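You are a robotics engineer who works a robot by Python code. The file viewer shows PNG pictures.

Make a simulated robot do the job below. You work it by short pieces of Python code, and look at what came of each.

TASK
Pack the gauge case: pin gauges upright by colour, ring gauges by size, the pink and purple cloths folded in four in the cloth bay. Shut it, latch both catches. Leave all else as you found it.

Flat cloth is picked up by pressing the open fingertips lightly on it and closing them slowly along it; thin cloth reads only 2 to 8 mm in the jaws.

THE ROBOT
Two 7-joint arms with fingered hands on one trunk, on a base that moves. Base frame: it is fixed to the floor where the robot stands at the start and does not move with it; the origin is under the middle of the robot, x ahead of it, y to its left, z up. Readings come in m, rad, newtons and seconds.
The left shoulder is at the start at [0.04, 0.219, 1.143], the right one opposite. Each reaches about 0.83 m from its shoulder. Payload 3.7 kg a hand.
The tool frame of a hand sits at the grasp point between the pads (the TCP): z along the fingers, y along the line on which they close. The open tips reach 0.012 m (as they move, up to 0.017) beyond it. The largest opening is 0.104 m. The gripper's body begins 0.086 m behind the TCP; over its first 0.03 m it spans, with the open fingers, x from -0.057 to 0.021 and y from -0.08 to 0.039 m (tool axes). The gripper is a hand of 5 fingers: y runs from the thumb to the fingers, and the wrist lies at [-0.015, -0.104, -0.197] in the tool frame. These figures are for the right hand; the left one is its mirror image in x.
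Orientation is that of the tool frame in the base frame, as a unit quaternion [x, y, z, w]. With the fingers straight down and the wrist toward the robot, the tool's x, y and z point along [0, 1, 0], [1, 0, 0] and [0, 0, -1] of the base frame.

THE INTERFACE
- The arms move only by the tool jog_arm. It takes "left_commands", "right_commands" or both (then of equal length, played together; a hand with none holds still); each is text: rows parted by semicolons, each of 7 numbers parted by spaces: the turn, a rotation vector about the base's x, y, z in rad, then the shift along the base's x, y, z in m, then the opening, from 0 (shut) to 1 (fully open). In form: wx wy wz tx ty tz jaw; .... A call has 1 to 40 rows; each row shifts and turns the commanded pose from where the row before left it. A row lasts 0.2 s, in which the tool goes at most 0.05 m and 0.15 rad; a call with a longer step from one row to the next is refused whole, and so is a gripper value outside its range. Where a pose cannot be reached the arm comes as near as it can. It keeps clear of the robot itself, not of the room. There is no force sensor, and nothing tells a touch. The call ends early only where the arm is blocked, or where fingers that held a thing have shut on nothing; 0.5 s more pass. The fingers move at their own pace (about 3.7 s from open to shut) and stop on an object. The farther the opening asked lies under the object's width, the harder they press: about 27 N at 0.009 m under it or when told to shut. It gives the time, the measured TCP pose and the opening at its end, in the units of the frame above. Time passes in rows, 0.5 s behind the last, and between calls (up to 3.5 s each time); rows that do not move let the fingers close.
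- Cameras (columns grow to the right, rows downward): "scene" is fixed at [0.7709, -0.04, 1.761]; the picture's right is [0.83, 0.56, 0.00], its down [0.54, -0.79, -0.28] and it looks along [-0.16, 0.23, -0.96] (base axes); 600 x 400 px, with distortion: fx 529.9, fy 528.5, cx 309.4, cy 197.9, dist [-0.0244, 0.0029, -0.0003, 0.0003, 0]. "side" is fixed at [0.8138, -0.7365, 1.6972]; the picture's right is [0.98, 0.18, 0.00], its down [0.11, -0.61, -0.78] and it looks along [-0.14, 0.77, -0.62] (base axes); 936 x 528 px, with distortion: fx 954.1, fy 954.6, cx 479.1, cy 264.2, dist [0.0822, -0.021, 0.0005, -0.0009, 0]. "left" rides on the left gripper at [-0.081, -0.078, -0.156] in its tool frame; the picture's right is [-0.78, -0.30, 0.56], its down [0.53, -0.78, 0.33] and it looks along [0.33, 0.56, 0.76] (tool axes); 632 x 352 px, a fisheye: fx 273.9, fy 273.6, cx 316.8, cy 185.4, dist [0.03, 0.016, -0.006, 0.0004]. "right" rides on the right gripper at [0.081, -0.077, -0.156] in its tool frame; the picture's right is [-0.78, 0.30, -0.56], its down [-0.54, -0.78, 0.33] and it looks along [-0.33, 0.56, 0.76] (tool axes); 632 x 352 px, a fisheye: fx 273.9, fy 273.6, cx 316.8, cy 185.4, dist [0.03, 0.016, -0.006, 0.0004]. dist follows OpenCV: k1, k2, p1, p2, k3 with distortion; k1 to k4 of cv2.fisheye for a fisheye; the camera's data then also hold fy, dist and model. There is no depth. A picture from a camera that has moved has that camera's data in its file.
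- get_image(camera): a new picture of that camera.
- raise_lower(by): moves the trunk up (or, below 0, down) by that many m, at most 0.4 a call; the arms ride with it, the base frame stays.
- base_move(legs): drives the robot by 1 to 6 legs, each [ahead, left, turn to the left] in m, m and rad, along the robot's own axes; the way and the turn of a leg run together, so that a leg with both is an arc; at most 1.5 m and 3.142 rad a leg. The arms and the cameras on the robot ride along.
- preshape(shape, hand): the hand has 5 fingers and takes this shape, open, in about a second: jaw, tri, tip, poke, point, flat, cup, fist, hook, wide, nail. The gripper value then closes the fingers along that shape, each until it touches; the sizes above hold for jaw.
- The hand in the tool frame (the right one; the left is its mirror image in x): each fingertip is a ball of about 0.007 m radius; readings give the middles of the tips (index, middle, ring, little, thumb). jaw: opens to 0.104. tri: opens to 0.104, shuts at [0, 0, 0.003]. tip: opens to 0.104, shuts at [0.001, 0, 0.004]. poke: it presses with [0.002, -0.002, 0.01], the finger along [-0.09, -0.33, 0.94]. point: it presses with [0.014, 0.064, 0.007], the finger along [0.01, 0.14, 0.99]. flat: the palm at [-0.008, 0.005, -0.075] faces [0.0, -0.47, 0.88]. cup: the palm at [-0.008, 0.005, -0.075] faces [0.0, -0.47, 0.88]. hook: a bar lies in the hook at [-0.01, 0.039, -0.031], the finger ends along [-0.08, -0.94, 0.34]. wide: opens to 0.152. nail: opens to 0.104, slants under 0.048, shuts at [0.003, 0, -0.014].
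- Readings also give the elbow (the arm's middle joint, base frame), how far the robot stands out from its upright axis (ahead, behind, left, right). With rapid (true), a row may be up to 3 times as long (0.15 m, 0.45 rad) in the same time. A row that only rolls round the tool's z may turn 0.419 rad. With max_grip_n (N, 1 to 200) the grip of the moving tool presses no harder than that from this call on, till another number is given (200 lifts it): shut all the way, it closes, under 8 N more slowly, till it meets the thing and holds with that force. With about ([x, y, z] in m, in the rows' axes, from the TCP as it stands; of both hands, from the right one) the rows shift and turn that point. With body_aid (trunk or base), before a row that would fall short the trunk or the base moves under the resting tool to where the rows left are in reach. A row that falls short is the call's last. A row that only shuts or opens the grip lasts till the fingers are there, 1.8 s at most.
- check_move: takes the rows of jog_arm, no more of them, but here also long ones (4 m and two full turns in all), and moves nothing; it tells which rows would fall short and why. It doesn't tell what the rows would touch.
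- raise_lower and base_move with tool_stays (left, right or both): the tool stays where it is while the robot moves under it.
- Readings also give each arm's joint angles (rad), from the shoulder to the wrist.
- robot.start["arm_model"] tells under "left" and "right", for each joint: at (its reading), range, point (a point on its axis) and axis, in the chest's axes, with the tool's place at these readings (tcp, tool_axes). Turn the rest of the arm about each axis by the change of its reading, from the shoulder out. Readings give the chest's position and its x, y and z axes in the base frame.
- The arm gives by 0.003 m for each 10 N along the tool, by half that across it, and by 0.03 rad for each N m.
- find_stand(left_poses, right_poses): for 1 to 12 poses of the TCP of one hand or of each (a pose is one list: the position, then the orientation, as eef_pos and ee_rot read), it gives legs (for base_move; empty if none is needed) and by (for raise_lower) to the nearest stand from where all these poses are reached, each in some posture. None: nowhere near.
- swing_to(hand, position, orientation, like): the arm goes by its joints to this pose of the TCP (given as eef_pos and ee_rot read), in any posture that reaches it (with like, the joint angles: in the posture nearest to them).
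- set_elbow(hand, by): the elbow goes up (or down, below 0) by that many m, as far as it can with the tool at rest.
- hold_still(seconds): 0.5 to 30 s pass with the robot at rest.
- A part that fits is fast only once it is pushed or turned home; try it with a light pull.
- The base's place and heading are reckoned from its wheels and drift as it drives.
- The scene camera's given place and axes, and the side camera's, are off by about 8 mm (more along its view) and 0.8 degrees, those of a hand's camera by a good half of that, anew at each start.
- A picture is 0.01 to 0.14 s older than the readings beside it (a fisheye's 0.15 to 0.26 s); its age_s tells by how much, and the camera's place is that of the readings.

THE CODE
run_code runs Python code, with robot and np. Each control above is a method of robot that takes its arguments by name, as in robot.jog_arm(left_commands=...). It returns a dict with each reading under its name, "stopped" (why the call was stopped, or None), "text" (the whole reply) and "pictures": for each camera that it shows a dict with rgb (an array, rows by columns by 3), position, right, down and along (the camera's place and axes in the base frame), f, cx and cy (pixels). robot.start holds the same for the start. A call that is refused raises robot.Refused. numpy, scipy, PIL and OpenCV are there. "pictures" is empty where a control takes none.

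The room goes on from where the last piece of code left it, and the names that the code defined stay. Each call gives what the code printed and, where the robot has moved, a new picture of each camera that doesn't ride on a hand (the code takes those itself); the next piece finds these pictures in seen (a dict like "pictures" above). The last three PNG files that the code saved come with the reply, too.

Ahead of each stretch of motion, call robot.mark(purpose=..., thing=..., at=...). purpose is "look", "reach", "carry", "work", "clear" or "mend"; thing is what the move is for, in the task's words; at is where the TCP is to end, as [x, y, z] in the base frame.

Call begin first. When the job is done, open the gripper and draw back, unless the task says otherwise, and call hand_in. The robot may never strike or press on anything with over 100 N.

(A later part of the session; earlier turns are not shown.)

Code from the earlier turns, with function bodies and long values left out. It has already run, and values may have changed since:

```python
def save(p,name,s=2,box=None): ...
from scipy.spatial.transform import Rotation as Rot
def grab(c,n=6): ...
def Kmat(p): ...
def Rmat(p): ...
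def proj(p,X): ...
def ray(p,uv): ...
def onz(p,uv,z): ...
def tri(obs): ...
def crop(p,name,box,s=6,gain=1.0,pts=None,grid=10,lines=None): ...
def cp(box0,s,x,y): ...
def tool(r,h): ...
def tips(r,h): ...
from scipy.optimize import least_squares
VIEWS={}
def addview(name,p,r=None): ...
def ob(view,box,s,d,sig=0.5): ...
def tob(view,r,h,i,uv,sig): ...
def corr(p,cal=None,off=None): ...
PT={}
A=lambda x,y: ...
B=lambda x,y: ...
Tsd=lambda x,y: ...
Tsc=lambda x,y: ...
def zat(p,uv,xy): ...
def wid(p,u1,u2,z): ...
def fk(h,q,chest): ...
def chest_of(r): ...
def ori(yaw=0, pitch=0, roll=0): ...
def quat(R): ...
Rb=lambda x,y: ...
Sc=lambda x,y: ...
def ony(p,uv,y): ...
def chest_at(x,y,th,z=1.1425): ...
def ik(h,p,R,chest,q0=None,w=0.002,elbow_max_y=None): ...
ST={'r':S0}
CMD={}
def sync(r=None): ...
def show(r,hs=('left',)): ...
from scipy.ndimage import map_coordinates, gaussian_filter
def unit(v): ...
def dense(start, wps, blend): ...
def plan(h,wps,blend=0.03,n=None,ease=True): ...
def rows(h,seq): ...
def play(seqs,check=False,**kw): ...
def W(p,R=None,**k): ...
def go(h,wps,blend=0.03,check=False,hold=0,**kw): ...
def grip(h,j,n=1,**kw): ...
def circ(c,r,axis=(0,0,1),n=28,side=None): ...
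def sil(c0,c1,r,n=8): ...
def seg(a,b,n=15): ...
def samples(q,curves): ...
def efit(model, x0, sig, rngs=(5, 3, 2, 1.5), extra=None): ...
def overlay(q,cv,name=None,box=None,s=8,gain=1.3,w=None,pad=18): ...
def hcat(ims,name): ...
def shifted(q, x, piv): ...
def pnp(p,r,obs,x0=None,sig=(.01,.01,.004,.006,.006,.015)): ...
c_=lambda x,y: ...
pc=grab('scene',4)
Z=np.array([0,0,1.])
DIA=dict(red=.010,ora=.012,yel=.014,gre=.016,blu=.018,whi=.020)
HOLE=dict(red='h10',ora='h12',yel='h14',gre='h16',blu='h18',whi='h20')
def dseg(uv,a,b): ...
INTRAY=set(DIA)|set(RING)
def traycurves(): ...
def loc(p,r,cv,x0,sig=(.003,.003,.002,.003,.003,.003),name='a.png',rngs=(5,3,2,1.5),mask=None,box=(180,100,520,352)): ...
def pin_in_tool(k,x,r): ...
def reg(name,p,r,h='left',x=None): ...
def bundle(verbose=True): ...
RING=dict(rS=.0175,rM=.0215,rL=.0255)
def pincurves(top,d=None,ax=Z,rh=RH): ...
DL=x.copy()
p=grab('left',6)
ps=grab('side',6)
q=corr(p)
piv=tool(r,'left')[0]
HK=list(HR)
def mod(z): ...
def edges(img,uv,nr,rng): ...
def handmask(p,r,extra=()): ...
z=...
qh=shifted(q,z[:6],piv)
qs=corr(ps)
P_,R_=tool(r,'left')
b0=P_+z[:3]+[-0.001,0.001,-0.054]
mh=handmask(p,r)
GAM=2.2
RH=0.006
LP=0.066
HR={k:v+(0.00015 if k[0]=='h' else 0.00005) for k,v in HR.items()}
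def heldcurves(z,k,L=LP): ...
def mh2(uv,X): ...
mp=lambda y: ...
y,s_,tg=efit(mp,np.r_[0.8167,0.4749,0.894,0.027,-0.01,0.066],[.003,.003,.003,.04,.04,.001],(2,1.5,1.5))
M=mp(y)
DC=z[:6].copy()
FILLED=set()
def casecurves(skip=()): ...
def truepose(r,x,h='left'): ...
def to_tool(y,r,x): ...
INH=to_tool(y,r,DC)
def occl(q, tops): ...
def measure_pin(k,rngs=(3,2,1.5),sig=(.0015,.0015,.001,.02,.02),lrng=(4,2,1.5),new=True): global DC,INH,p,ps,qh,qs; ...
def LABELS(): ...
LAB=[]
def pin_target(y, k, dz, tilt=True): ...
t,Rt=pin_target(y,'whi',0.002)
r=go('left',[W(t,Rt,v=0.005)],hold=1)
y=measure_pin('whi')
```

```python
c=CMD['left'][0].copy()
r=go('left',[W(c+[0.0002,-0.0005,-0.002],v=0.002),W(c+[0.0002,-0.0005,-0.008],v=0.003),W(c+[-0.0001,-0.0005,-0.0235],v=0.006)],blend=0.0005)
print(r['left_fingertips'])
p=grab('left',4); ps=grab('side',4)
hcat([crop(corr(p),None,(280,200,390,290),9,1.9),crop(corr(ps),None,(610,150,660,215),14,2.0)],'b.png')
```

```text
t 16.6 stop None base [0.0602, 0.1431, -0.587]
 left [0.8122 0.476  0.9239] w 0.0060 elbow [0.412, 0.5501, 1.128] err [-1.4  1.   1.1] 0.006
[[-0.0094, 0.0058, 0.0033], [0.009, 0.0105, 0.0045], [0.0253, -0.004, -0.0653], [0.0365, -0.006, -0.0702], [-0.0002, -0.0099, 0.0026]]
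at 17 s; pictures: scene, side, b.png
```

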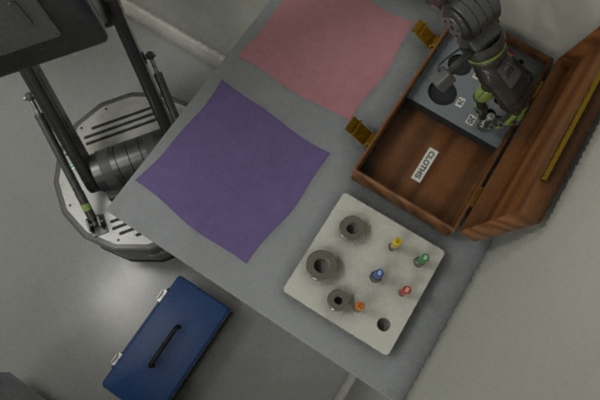

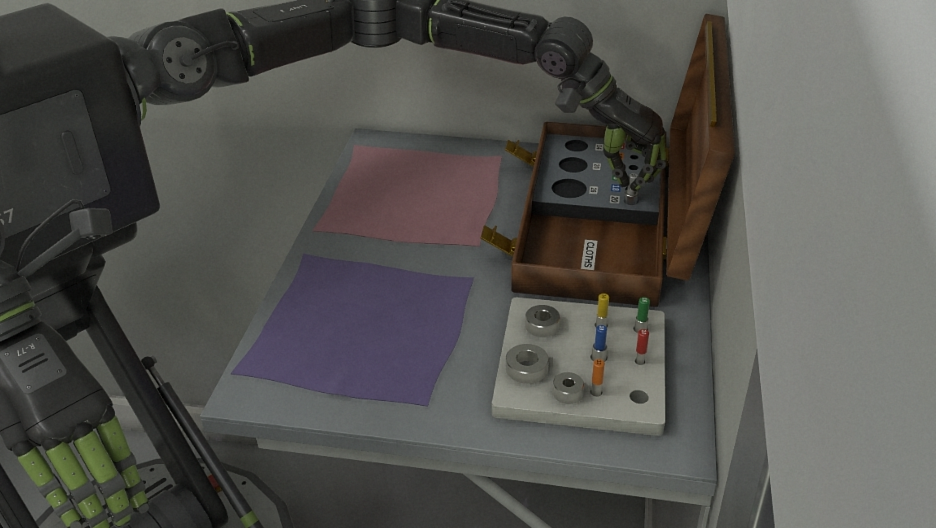

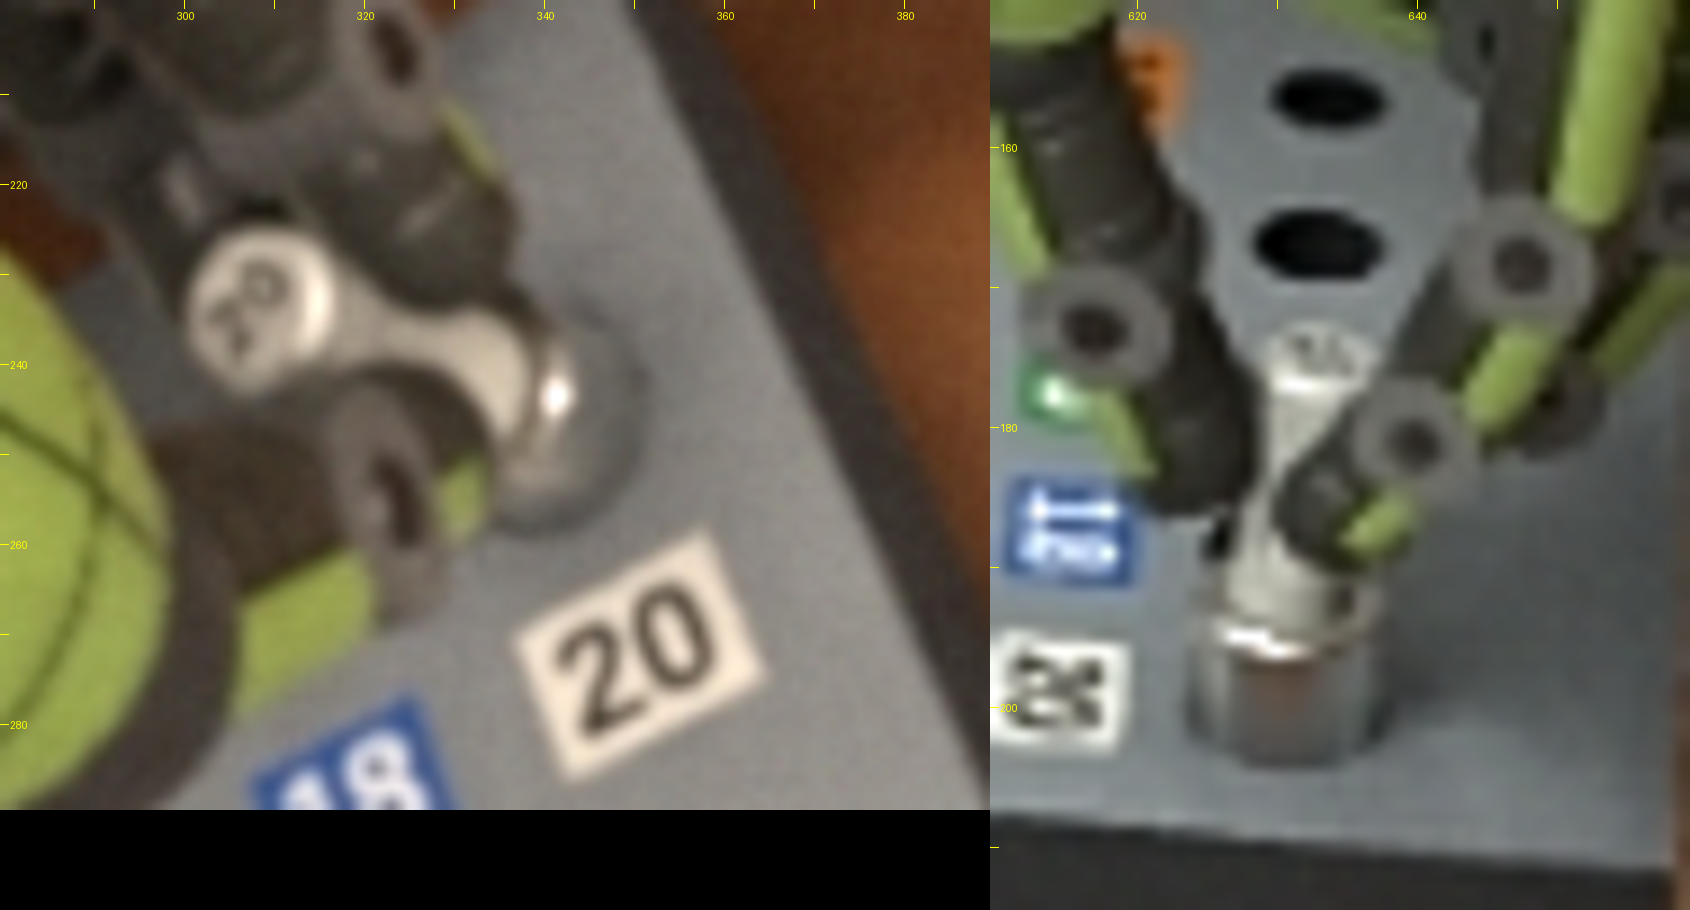

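```python
v2=VIEWS['left2']; q2=shifted(corr(v2['p']),DL,v2['pose'][0]); m2=handmask(v2['p'],v2['r'])
xx,s_,_=efit(lambda z:[(q2,sum([pincurves(PT[k]+np.r_[z[2+2*i:4+2*i],0],rh=z[0]) for i,k in enumerate(['whi','ora','blu','gre'])],[])+[circ(PT['rS']-Z*.001,z[1])],m2)],[.006,.018]+[0]*8,[.001,.001]+[.0005]*8,(2,1.5))
print(xx*1000)
def pincurves(top,d=None,ax=Z,rh=0.006):
    return [sil(top-ax*0.003,top-ax*0.026,rh,7),circ(top-ax*0.0008,rh-0.0002,ax,16,'far')]
ERR=np.array([-0.0013,0.0004,0.0013])
def release_and_next(k,knext,Rn,jopen=0.27,extra=0.0015,via=None):
    c=CMD['left'][0].copy()
    if extra: go('left',[W(c-Z*extra,v=0.003)]); c=CMD['left'][0].copy()
    robot.mark(purpose='clear',thing=NAME[k],at=(c+Z*0.04).tolist())
    grip('left',jopen); FILLED.add(HOLE[k])
    t=PT[knext]-DL[:3]-ERR
    robot.mark(purpose='reach',thing=NAME[knext],at=(PT[knext]-Z*0.009).tolist())
    w=[W(c+Z*0.05,v=0.025,b=0.02)]+(via or [])+[W([min(t[0],0.80),0.27,0.985],v=0.045,R=Rot.from_rotvec(0.6*Rot.from_matrix(Rn@CMD['left'][1].T).as_rotvec()).as_matrix()@CMD['left'][1]),W(t+Z*0.05,Rn,v=0.04,b=0.02),W(t+Z*0.018,v=0.018)]
    return go('left',w,blend=0.035)
NAME=dict(whi='white pin gauge',blu='blue pin gauge',gre='green pin gauge',yel='yellow pin gauge',ora='orange pin gauge',red='red pin gauge',rS='small ring gauge',rM='middle ring gauge',rL='large ring gauge')
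def tipcurves(r,x,idx=(0,4)):
    P,R=truepose(r,x); T=P+np.array(r['left_fingertips'])@R.T; out=[]
    for i in idx:
        def f(cam,c=T[i],rad=0.0068 if i<4 else 0.0075,i=i):
            a=unit(cam-c); dn=unit(-Z+a*a[2]); s=np.cross(a,dn); t=np.linspace(-0.9,0.9,9)+(-0.5 if i<4 else 0.4)
            return c+rad*(np.outer(np.cos(t),dn)+np.outer(np.sin(t),s)),np.outer(-np.sin(t),dn)+np.outer(np.cos(t),s)
        out.append(f)
    return out
def measure_tray(k):
    global DL,p,ps
    r=ST['r']; p=grab('left',6); ps=grab('side',6); q=corr(p); qs=corr(ps); piv=tool(r,'left')[0]
    cv=[]
    for n in INTRAY:
        if n in DIA: cv+=pincurves(PT[n])
        else: cv+=[circ(PT[n]-Z*0.001,RING[n],Z,24,'far')]
    m=handmask(p,r)
    x,sd_,tg=efit(lambda x:[(shifted(q,x,piv),cv,m),(qs,tipcurves(r,x),None)],DL,(.002,.002,.0008,.003,.003,.003),(4,2,1.5))
    DL=x; e=pin_in_tool(k,x,r); print('DL',(x*1000).round(1),'sd',(sd_*1000).round(2),'in tool',e*1000)
    u=proj(qs,piv)[0].astype(int)
    hcat([overlay(shifted(q,x,piv),cv,None,(240,170,480,352),5,1.3,w=tg[0][2]),overlay(qs,tipcurves(r,x),None,(u[0]-45,u[1]-45,u[0]+45,u[1]+55),8,1.4,w=tg[1][2])],'a.png')
    return e
RING=dict(rS=xx[1],rM=xx[1]+0.004,rL=xx[1]+0.008)
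r=release_and_next('whi','blu',ori(-35))
e=measure_tray('blu')
```

```text
[ 6.4049 17.4948 -0.0037 -0.055   0.2555  0.3146 -0.0522  0.4449 -0.4193 -0.0521]
t 17.5 stop None base [0.0602, 0.1431, -0.587]
 left [0.8125 0.4757 0.9229] w 0.0063 elbow [0.4119, 0.549, 1.1281] err [-1.1  0.7  1.6] 0.006
t 18.7 stop None base [0.0602, 0.1431, -0.587]
 left [0.8124 0.4754 0.9232] w 0.0287 elbow [0.4119, 0.549, 1.1281] err [-1.2  0.4  1.9] 0.006
t 22.1 stop None base [0.0602, 0.1431, -0.587]
 left [0.7986 0.1425 0.9427] w 0.0284 elbow [0.5029, 0.3872, 1.043] err [-1.9  0.4  1.5] 0.003
DL [-1.4 -5.9 -1.6 -0.2 -0.4 -4.7] sd [0.2  0.15 0.3  2.64 2.92 2.01] in tool [ 0.0466 -0.1314 17.6482]
at 22 s; pictures: scene, side, a.png
```

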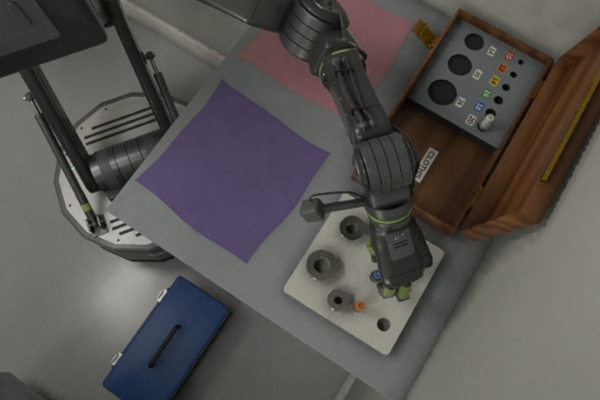

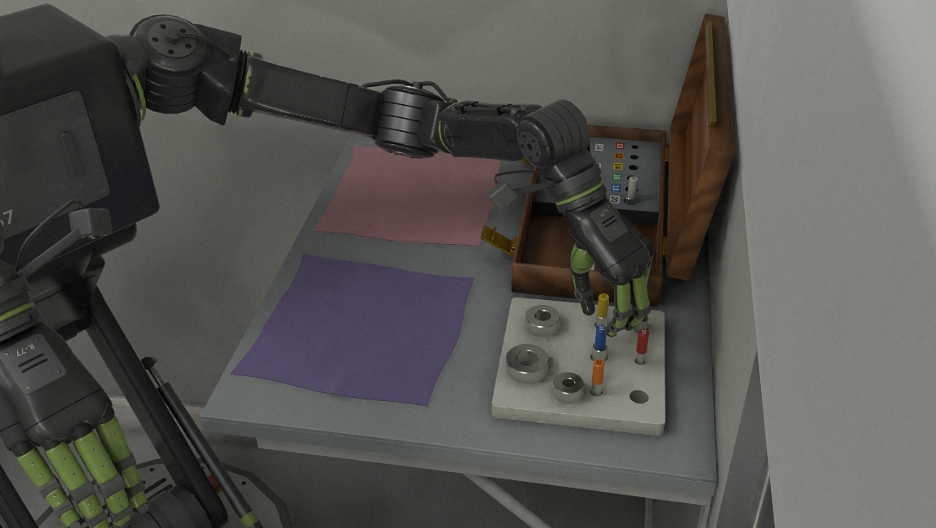

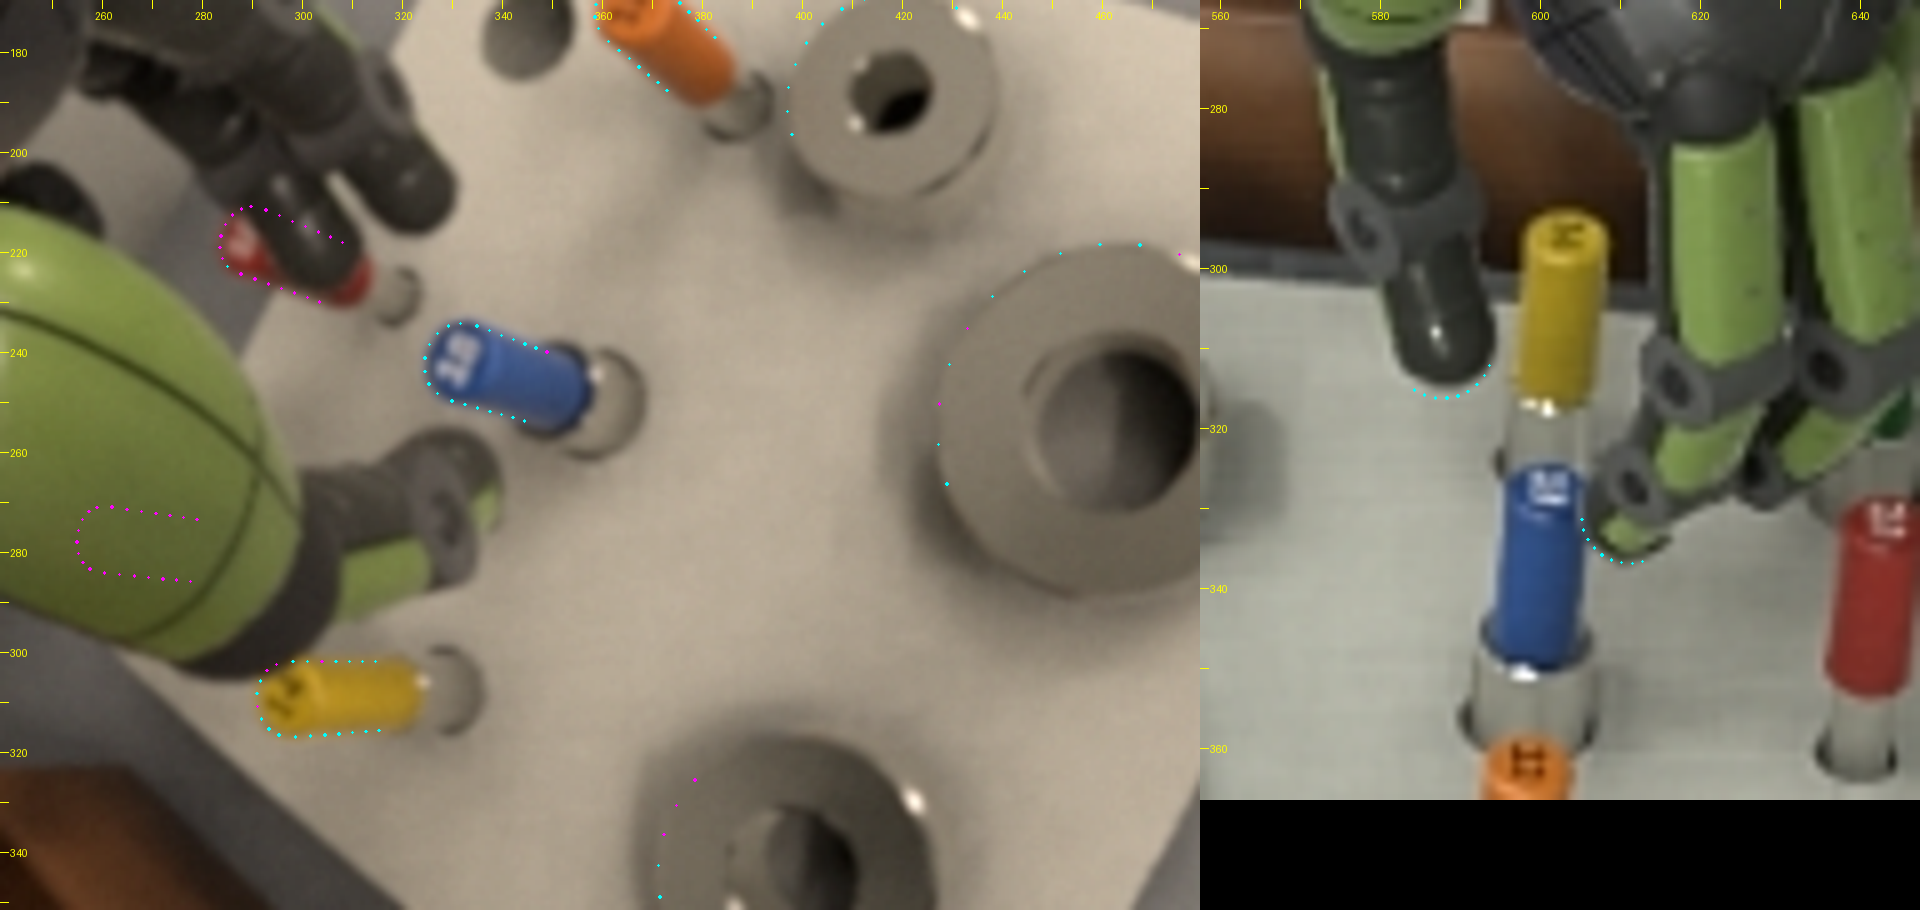

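```python
RH=0.0064
def pincurves(top,d=None,ax=Z,rh=RH):
    return [sil(top-ax*0.003,top-ax*0.026,rh,7),circ(top-ax*0.0008,rh-0.0002,ax,16,'far')]
qs=corr(ps); qc=corr(grab('scene',4))
xx,s_,_=efit(lambda z:[(qs,pincurves(z),None),(qc,pincurves(z),None)],PT['h20']+Z*0.044,[.0005,.0005,.003],(3,2,1.5)); print('white top',xx,s_)
def pick_pin(k,e,aim=(0.001,0.0008)):
    R=tool(ST['r'],'left')[1]; c=CMD['left'][0].copy()
    Pt,Rt=truepose(ST['r'],DL); d=(Rt@(e-np.array([aim[0],aim[1],0])))*[1,1,0]; dz=PT[k][2]-0.009-Pt[2]
    go('left',[W(c+d+[0,0,-0.008],v=0.01),W(c+d+[0,0,dz],v=0.01,j=0.22)],blend=0.004)
    r=grip('left',0.0,max_grip_n=10); print(r['left_fingertips']); INTRAY.discard(k); return r
def carry_pin(k,Rp,dz=0.006,via_x=0.80):
    global INH
    r=ST['r']; c=CMD['left'][0].copy(); P,R=truepose(r,DL); Rc=CMD['left'][1]
    b=R.T@(PT[k]-Z*LP-P); INH=(b+[0.0005,-0.0007,0],R.T@unit(Z+R@np.array([0,0.015,0]))); print('inh',INH)
    t=PT[HOLE[k]]+Z*dz-Rp@INH[0]-DC[:3]-ERR
    robot.mark(purpose='carry',thing=NAME[k],at=(t-Z*(dz+0.022)).tolist())
    H=c[2]+0.09; Rm=Rot.from_rotvec(0.35*Rot.from_matrix(Rp@Rc.T).as_rotvec()).as_matrix()@Rc
    w=[W(c+Z*0.025,v=0.01,b=0.003),W([c[0],c[1],H-0.003],v=0.03,b=0.018),W([via_x,max(0.24,c[1]+0.06),H],Rm,v=0.045),W([t[0],t[1],H],Rp,v=0.045,b=0.018),W(t,v=0.02)]
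    return go('left',w,blend=0.035)
pick_pin('blu',e+[0.0003,0.0003,0]); carry_pin('blu',ori(0,1.0))
print(ST['r']['left_fingertips'])
y=measure_pin('blu',sig=(.002,.002,.001,.03,.03))
```

```text
white top [0.8158 0.4726 0.9244] [0.0002 0.0005 0.0006]
t 23.4 stop None base [0.0602, 0.1431, -0.587]
 left [0.7982 0.1432 0.916 ] w 0.0224 elbow [0.4978, 0.39, 1.0321] err [-1.4  1.2  1.4] 0.004
t 24.9 stop None base [0.0602, 0.1431, -0.587]
 left [0.7982 0.143  0.9164] w 0.0053 elbow [0.4978, 0.3911, 1.0319] err [-1.4  1.   1.8] 0.003
[[-0.0097, 0.0079, 0.0053], [0.0091, 0.0074, 0.0036], [0.0254, -0.0067, -0.0604], [0.0354, -0.0077, -0.0662], [0.0004, -0.0109, 0.0021]]
inh (array([ 0.0004, -0.0001,  0.0573]), array([-0.0008,  0.0128, -0.9999]))
t 28.8 stop None base [0.0602, 0.1431, -0.587]
 left [0.8126 0.5096 0.9509] w 0.0052 elbow [0.411, 0.551, 1.1351] err [-0.8  1.1  1.4] 0.003
[[-0.0089, 0.0089, 0.0034], [0.01, 0.0091, 0.0031], [0.0247, -0.0042, -0.0657], [0.0374, -0.0053, -0.0695], [0.0008, -0.0105, 0.0019]]
DC [ 0.9 -6.5 -4.  -3.5  1.2 -5.1] 
offset [0.49 1.29 4.66] tilt [-0.031 -0.044] sd [0.35 0.33 0.58 8.08 7.93] inh (array([0.0024, 0.0005, 0.0578]), array([-0.048 , -0.0148, -0.9987]))
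at 29 s; pictures: scene, side, b.png, a.png
```

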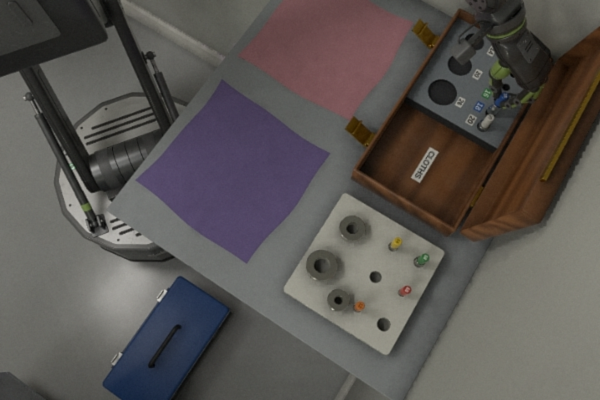

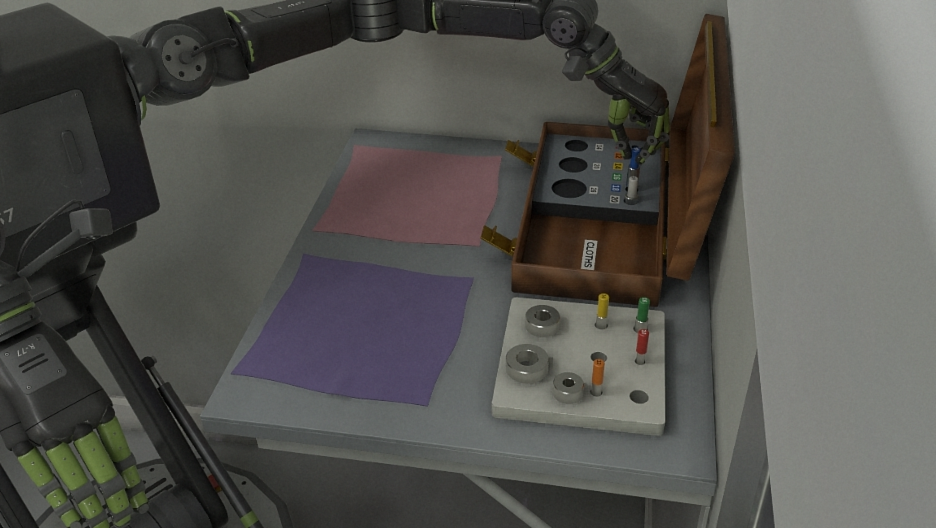

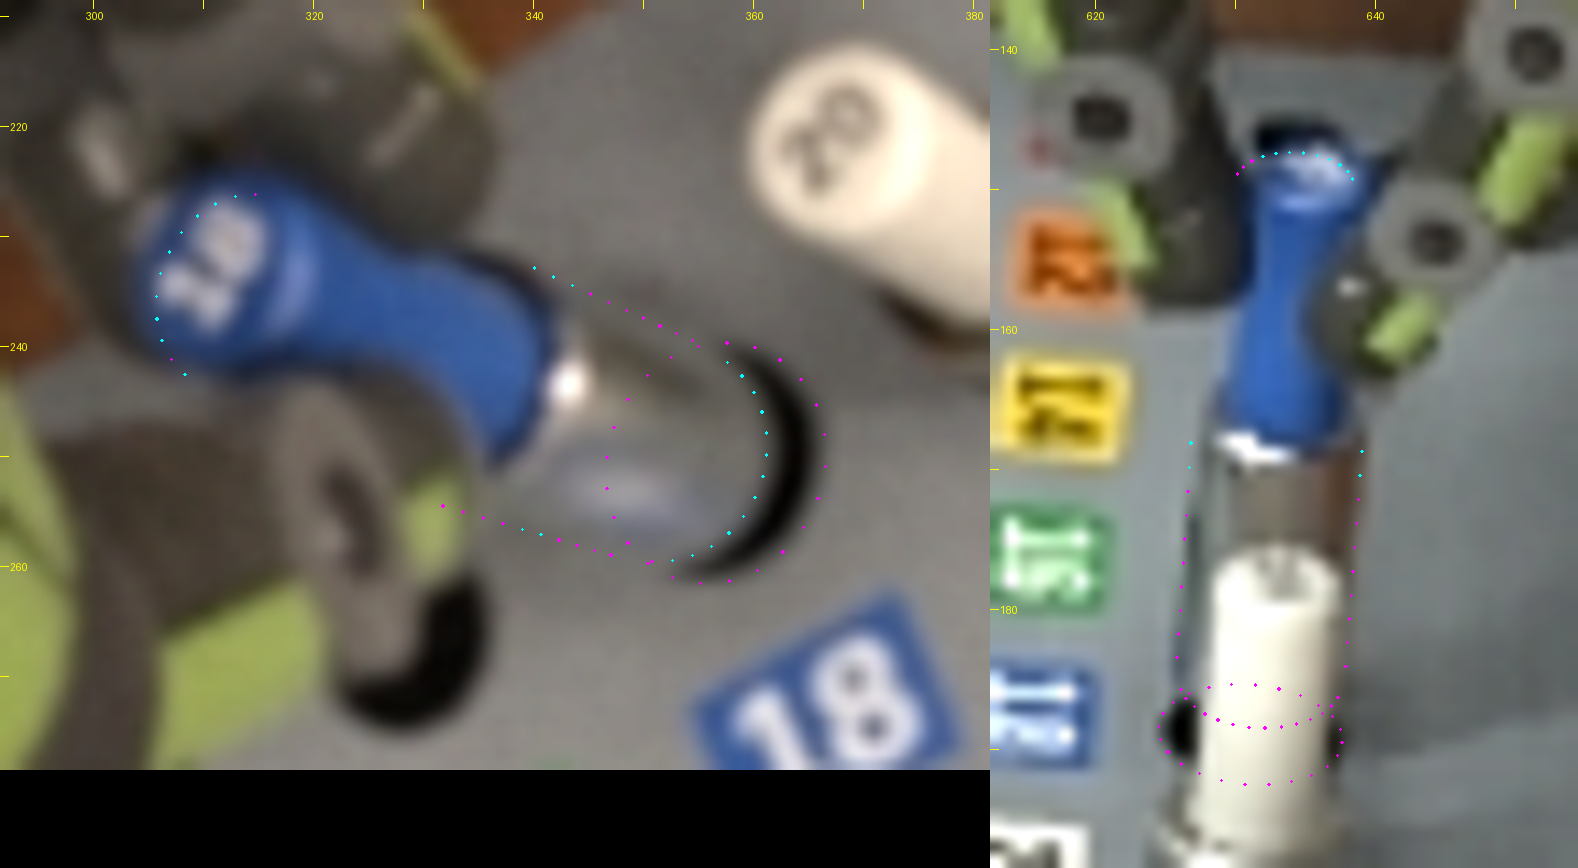

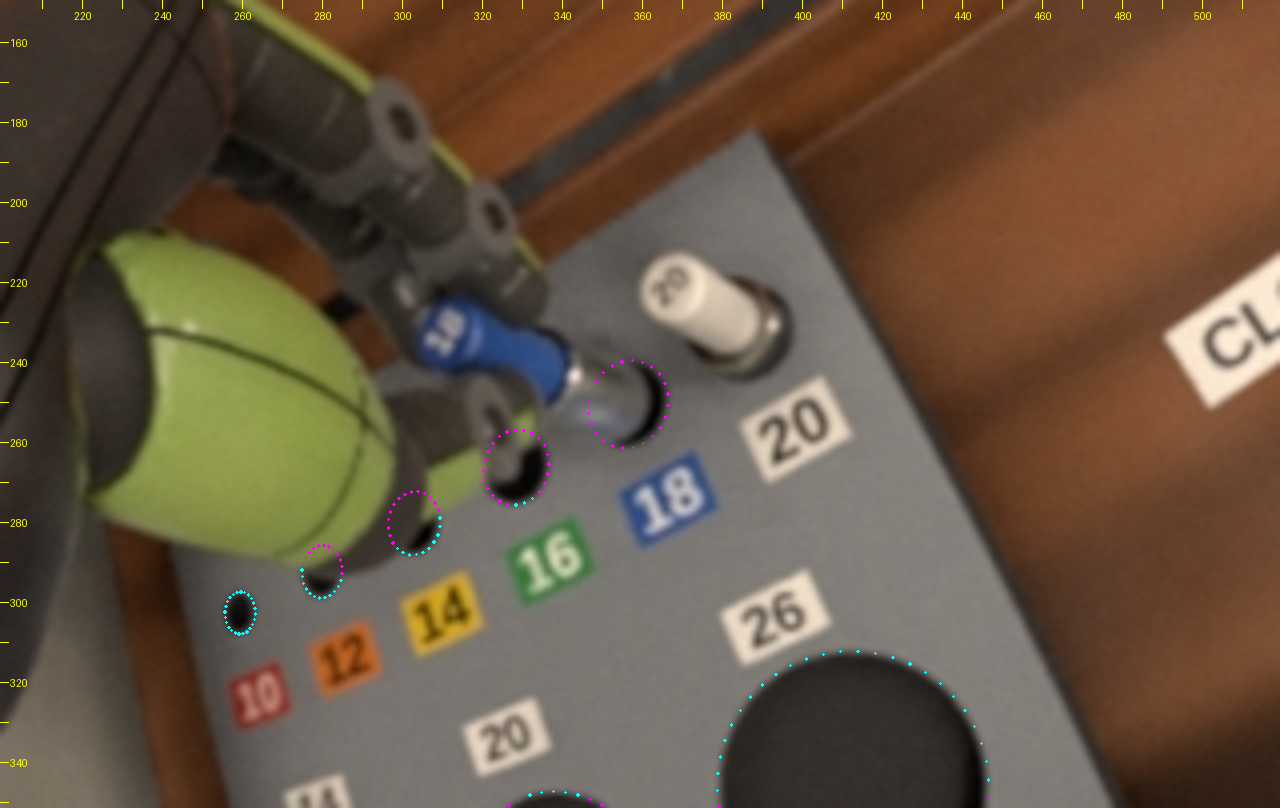

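```python
HUE=dict(blu=(-.5,-.2,.8),gre=(-.5,.8,-.3),yel=(.55,.25,-.8),ora=(.8,-.2,-.6),red=(.82,-.4,-.4))
def chroma(q,k):
    L=(q['rgb']/255.)**2.2; wb={'left':np.array([1.2,1.0,0.85]),'side':np.array([0.97,1.0,0.97]),'scene':np.array([1,1,0.95])}[q['name']]
    L=L/wb; h=np.array(HUE[k]); h=h-h.mean(); K=np.maximum(L@unit(h),0); return gaussian_filter(K,0.5)
def pedges(K,uv,nr,out,rng):
    s=np.arange(-rng-1,rng+1.01,0.25); n=nr*out[:,None]; U=uv[:,None,:]+s[None,:,None]*n[:,None,:]
    pr=map_coordinates(K,[U[...,1],U[...,0]],order=1); g=gaussian_filter(pr[:,:-6]-pr[:,6:],(0,1.5),mode='nearest'); sg=s[3:-3]
    pk=np.zeros_like(g,bool); pk[:,1:-1]=(g[:,1:-1]>=g[:,:-2])&(g[:,1:-1]>g[:,2:])
    sc_=np.where(pk,np.maximum(g,0)*np.exp(-0.5*(sg/(0.9*rng))**2),0); k=np.clip(sc_.argmax(1),1,len(sg)-2); i=np.arange(len(uv))
    a,b,c=g[i,k-1],g[i,k],g[i,k+1]; d=np.clip(0.5*(a-c)/np.minimum(a-2*b+c,-1e-12),-1,1)
    return uv+n*(sg[k]+0.25*d)[:,None],np.clip(b/(0.5*np.percentile(b,75)+1e-9),0,1)*(sc_.max(1)>0)
def efit(model,x0,sig,rngs=(5,3,2,1.5),extra=None):
    x0=np.array(x0,float); sig=np.array(sig,float); x=x0.copy()
    imgs=[gaussian_filter(e[0]['rgb'].astype(float),(0.5,0.5,0)) if len(e)==3 else chroma(e[0],e[3]) for e in model(x)]
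    for rng in rngs:
        tg=[]
        for e,img in zip(model(x),imgs):
            uv,nr,X=samples(e[0],e[1])
            if len(e)==3: t,w=edges(img,uv,nr,rng)
            else: t,w=pedges(img,uv,nr,np.sign(((uv-uv.mean(0))*nr).sum(1)),rng)
            if e[2] is not None: w=w*e[2](uv,X)
            tg.append((t,nr,w))
        def f(z):
            xx=x0+z*sig
            res=np.concatenate([(((samples(e[0],e[1])[0]-t)*nr).sum(1)*w)/0.7 for e,(t,nr,w) in zip(model(xx),tg)])
            k=max(rng/3,0.6); res=np.sign(res)*k*np.sqrt(np.log1p((res/k)**2))
            return np.r_[res,z] if extra is None else np.r_[res,z,extra(xx)]
        s=least_squares(f,(x-x0)/sig,max_nfev=12); x=x0+s.x*sig
    return x,np.sqrt(np.diag(np.linalg.inv(s.jac.T@s.jac)))*sig,tg
def handlecv(z,side):
    ax=unit([z[3],z[4],1]); top=z[:3]+ax*LP
    cv=[circ(top-ax*.0008,RH-.0002,ax,24,'far'),sil(top-ax*.002,top-ax*.005,RH,3),sil(top-ax*.023,top-ax*.029,RH,4)]
    return cv
def bodycv(z,k):
    ax=unit([z[3],z[4],1]); b=z[:3]; rb=DIA[k]/2
    return [sil(b+ax*.004,b+ax*.030,rb,10),circ(b+ax*.0015,rb-0.0003,ax,28,'near')]
def measure_pin(k,rngs=(3,2,1.5),sig=(.002,.002,.0007,.03,.03),lrng=(4,2,1.5),new=True,keep=False):
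    global DC,INH,p,ps,pc,qh,qs
    r=ST['r']
    if new: p=grab('left',8); ps=grab('side',8); pc=grab('scene',8)
    q=corr(p); piv=tool(r,'left')[0]
    P,R=truepose(r,DC); b=P+R@INH[0]; ax=R@INH[1]
    q0=shifted(q,DC,piv); ub=proj(q0,[b+ax*LP*.6,b])
    tops=[PT[h]+Z*0.041 for h in FILLED if h[0]=='h']
    m0=handmask(p,r,[(ub[0],ub[1],DIA[k]/2*1150+1.5)]); m1=occl(q0,tops); cv=casecurves()+LABELS(); qs=corr(ps)
    x,sd_,tg0=efit(lambda x:[(shifted(q,x,piv),cv,lambda u,X:m0(u,X)*m1(u,X))],DC,(.002,.002,.0007,.003,.003,.003),lrng)
    DC=x; qh=shifted(q,x,piv); P,R=truepose(r,DC); b=P+R@INH[0]; ax=R@INH[1]
    mh=handmask(p,r); mo=occl(qh,tops)
    segs=[(proj(qs,t)[0],proj(qs,t-Z*0.045)[0]) for t in tops]
    def ms(uv,X):
        w=np.ones(len(uv))
        for a,b_ in segs: w*=dseg(uv,a,b_)>5.3
        return w
    mtop=lambda uv,X:(np.arange(len(uv))<18)*1.0
    mp=lambda y:[(qh,bodycv(y,k),lambda u,X:mh(u,X)*mo(u,X)),(qs,bodycv(y,k),lambda u,X:0.6*ms(u,X)),(qh,handlecv(y,0),mtop,k),(qs,handlecv(y,1),ms,k)]
    y,s_,tg=efit(mp,np.r_[b,ax[:2]/ax[2]],sig,rngs)
    inh=to_tool(y,r,DC)
    if keep: INH=inh
    print('DC',(DC*1000).round(1),'\noffset',((y[:3]-PT[HOLE[k]])*1000).round(2),'tilt',y[3:].round(3),'sd',(s_*1000).round(2),'inh',inh,'at grip',inh[0]+inh[1]*0.054)
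    M=mp(y); u=proj(qs,y[:3])[0].astype(int); v=proj(qh,y[:3])[0].astype(int)
    hc=[circ(PT[HOLE[k]],HR[HOLE[k]],n=24)]
    hcat([overlay(qh,M[0][1]+M[2][1]+hc,None,(v[0]-60,v[1]-40,v[0]+30,v[1]+30),11,1.9,np.r_[tg[0][2],tg[2][2],np.zeros(24)]),overlay(qs,M[1][1]+M[3][1]+hc,None,(u[0]-18,u[1]-48,u[0]+24,u[1]+14),14,2.2,np.r_[tg[1][2],tg[3][2],np.zeros(24)])],'b.png')
    return y
INH=(np.array([0.0004,-0.0001,0.0573]),np.array([-0.0008,0.0128,-0.9999]))
y=measure_pin('blu')
```

```text
DC [ 0.9 -6.4 -4.  -3.7  1.7 -5.2] 
offset [0.26 1.2  4.85] tilt [-0.015 -0.039] sd [0.31 0.32 0.46 6.67 6.35] inh (array([0.0023, 0.0003, 0.0576]), array([-0.043 ,  0.0008, -0.9991])) at grip [-0.      0.0003  0.0037]
at 29 s; pictures: b.png
```

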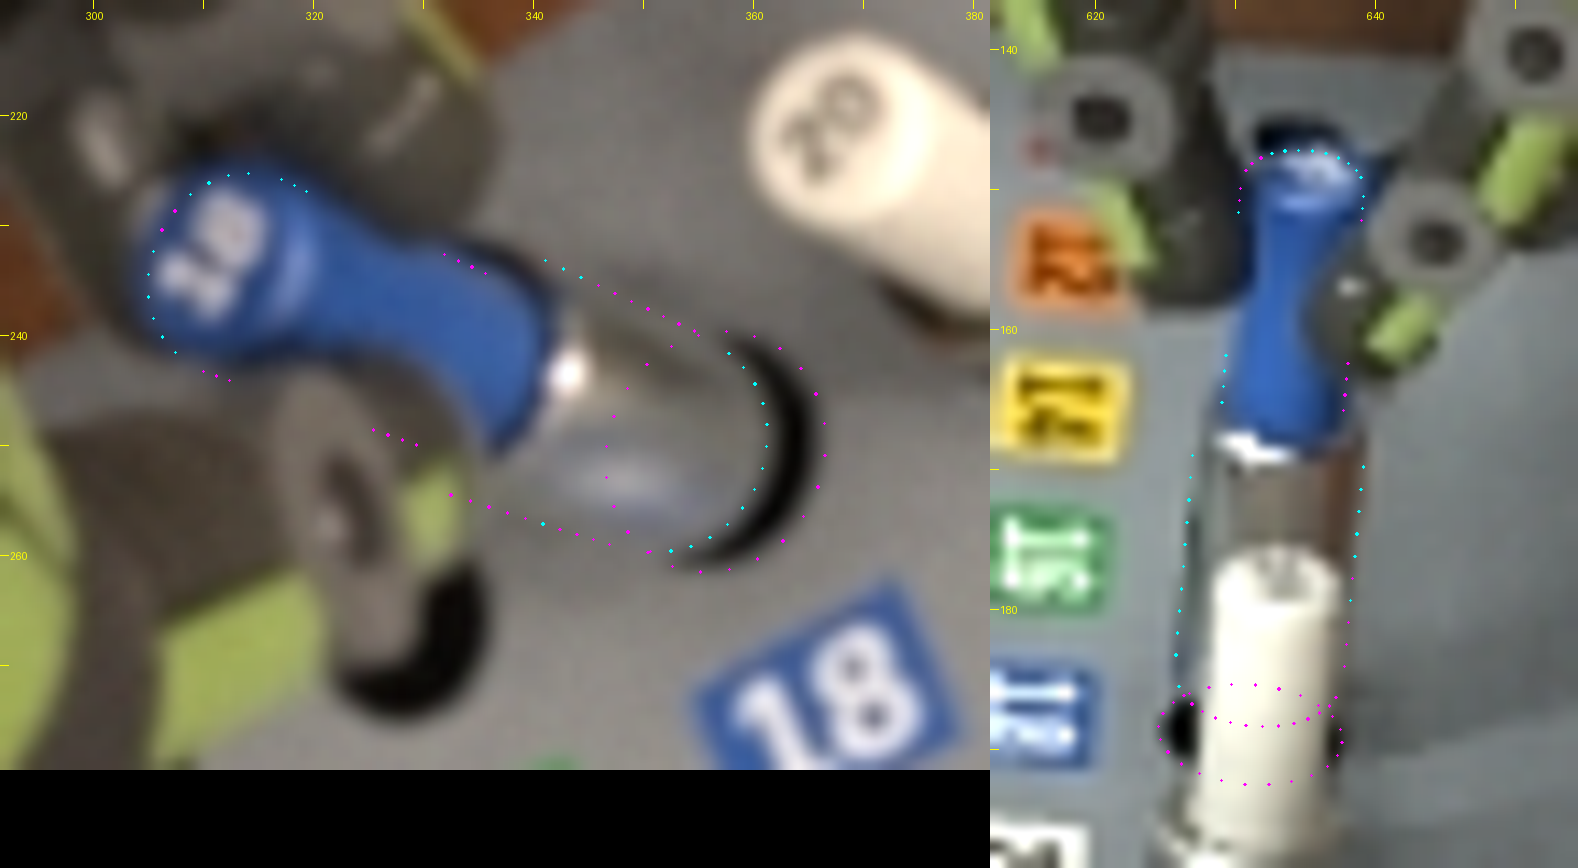

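```python
print('white top z',zat(qs,(633.0,177.4),PT['h20'][:2]))
def insert(k,off,tilt,depth=0.0215):
    y=np.r_[PT[HOLE[k]]+np.array(off)/1000,tilt]
    t,Rt=pin_target(y,k,0.0015); f0=np.array(ST['r']['left_fingertips']); 
    r=go('left',[W(t,Rt,v=0.002,n=2),W(t-Z*0.006,v=0.003),W(t-Z*(depth+0.0015),v=0.006)],blend=0.0005)
    print('tips change',((np.array(r['left_fingertips'])-f0)*1000).round(1).tolist())
    p=grab('left',4); ps=grab('side',4); u=proj(corr(ps),PT[HOLE[k]])[0].astype(int)
    hcat([crop(corr(p),None,(280,200,390,290),9,1.9),crop(corr(ps),None,(u[0]-22,u[1]-50,u[0]+28,u[1]+15),14,2.0)],'b.png')
insert('blu',(0.3,0.9,4.8),(-0.005,-0.025))
```

```text
white top z [0.8155 0.4727 0.9253]
t 30.9 stop None base [0.0602, 0.1431, -0.587]
 left [0.8138 0.5108 0.9312] w 0.0055 elbow [0.4109, 0.55, 1.1321] err [0.4 1.7 8. ] 0.009
tips change [[0.7, -3.1, 0.0], [-1.0, 0.8, 1.1], [0.0, 0.0, 0.0], [0.0, 0.0, 0.0], [-2.0, 1.6, -0.1]]
at 31 s; pictures: scene, side, b.png
```

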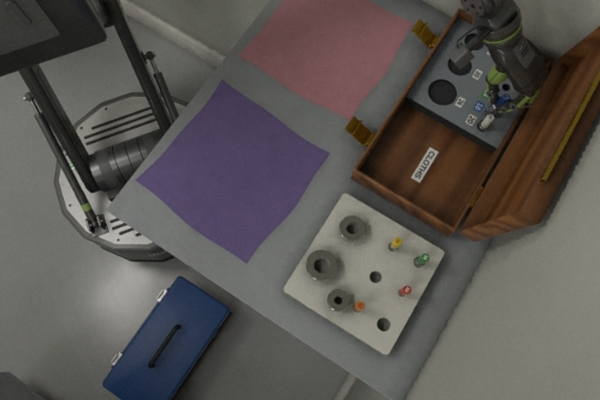

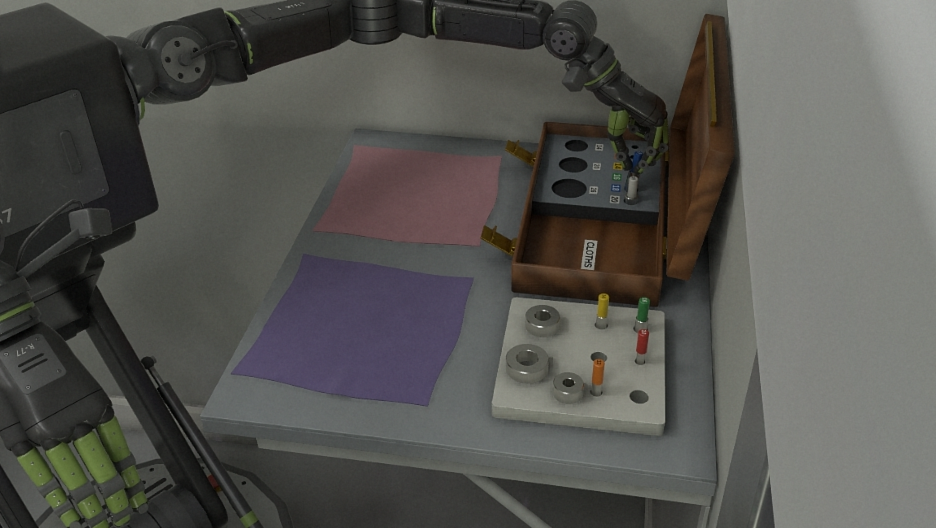

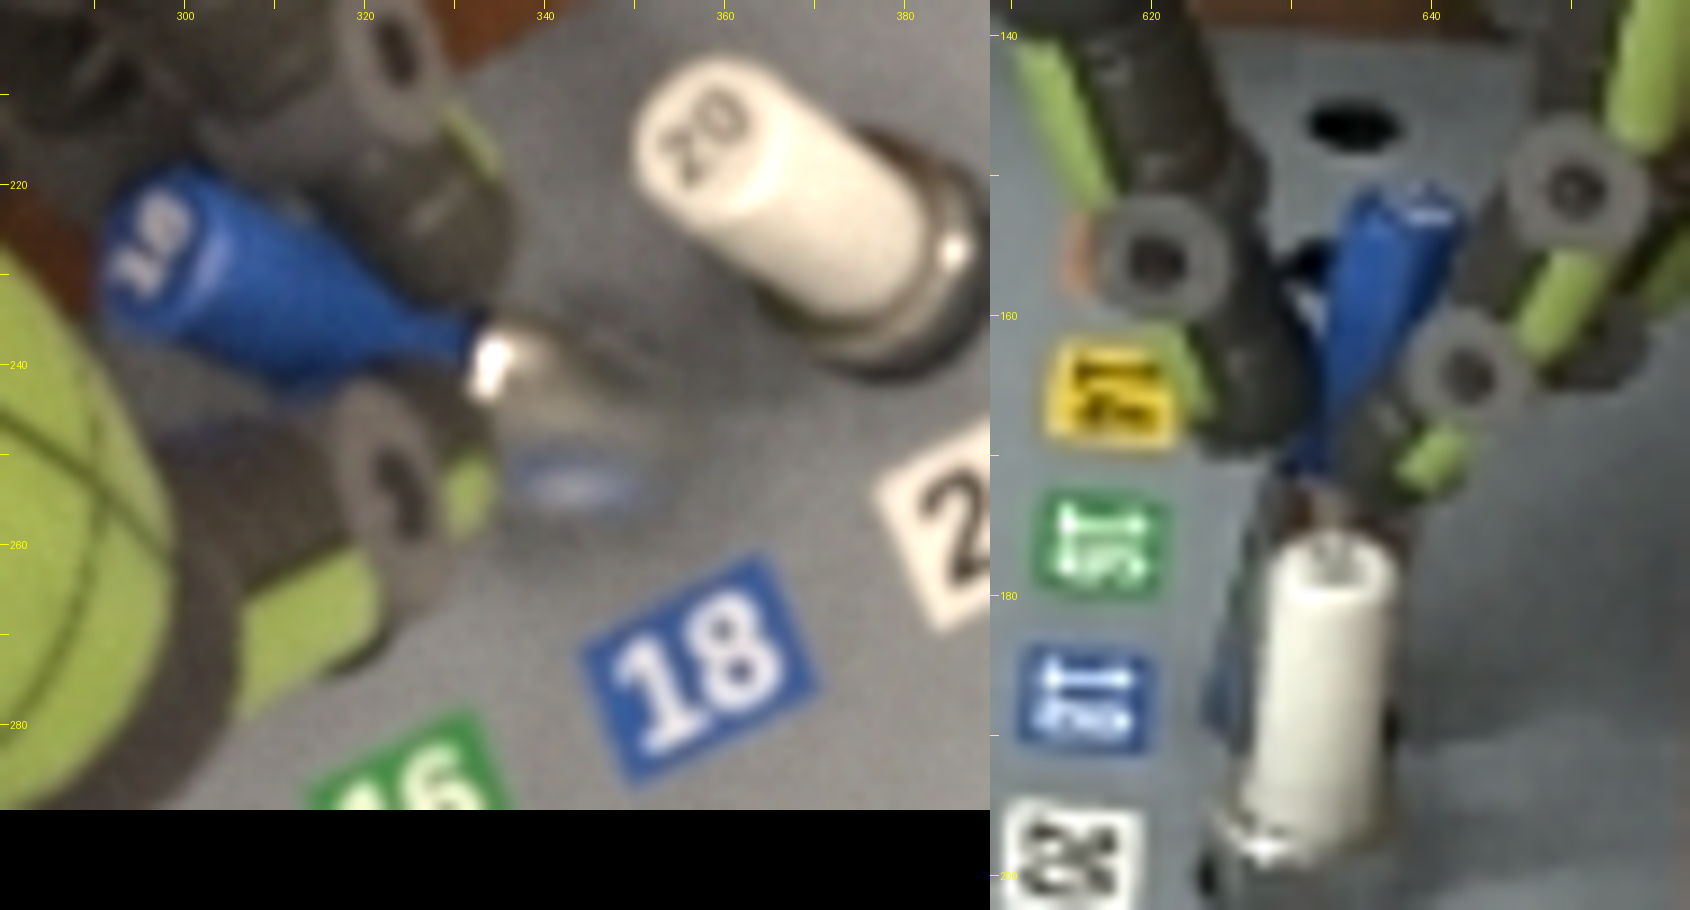

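```python
robot.mark(purpose='mend',thing='blue pin gauge',at=(CMD['left'][0]+Z*0.012).tolist())
r=go('left',[W(CMD['left'][0]+Z*0.0125,v=0.005)]); print(r['left_fingertips'])
p=grab('left',8); ps=grab('side',8); pc=grab('scene',8)
hcat([crop(corr(p),None,(280,205,375,275),11,1.9),crop(corr(ps),None,(612,138,654,200),14,2.2)],'a.png')
crop(corr(pc),'c.png',(465,80,525,135),14,2.2)
```

```text
t 32.0 stop None base [0.0602, 0.1431, -0.587]
 left [0.8125 0.5092 0.9371] w 0.0036 elbow [0.4111, 0.5501, 1.1331] err [-0.9  0.1  1.4] 0.004
[[-0.0082, 0.0058, 0.0034], [0.0091, 0.0098, 0.0051], [0.0247, -0.0042, -0.0657], [0.0374, -0.0053, -0.0695], [-0.0006, -0.0107, 0.003]]
at 32 s; pictures: scene, side, a.png, c.png
```

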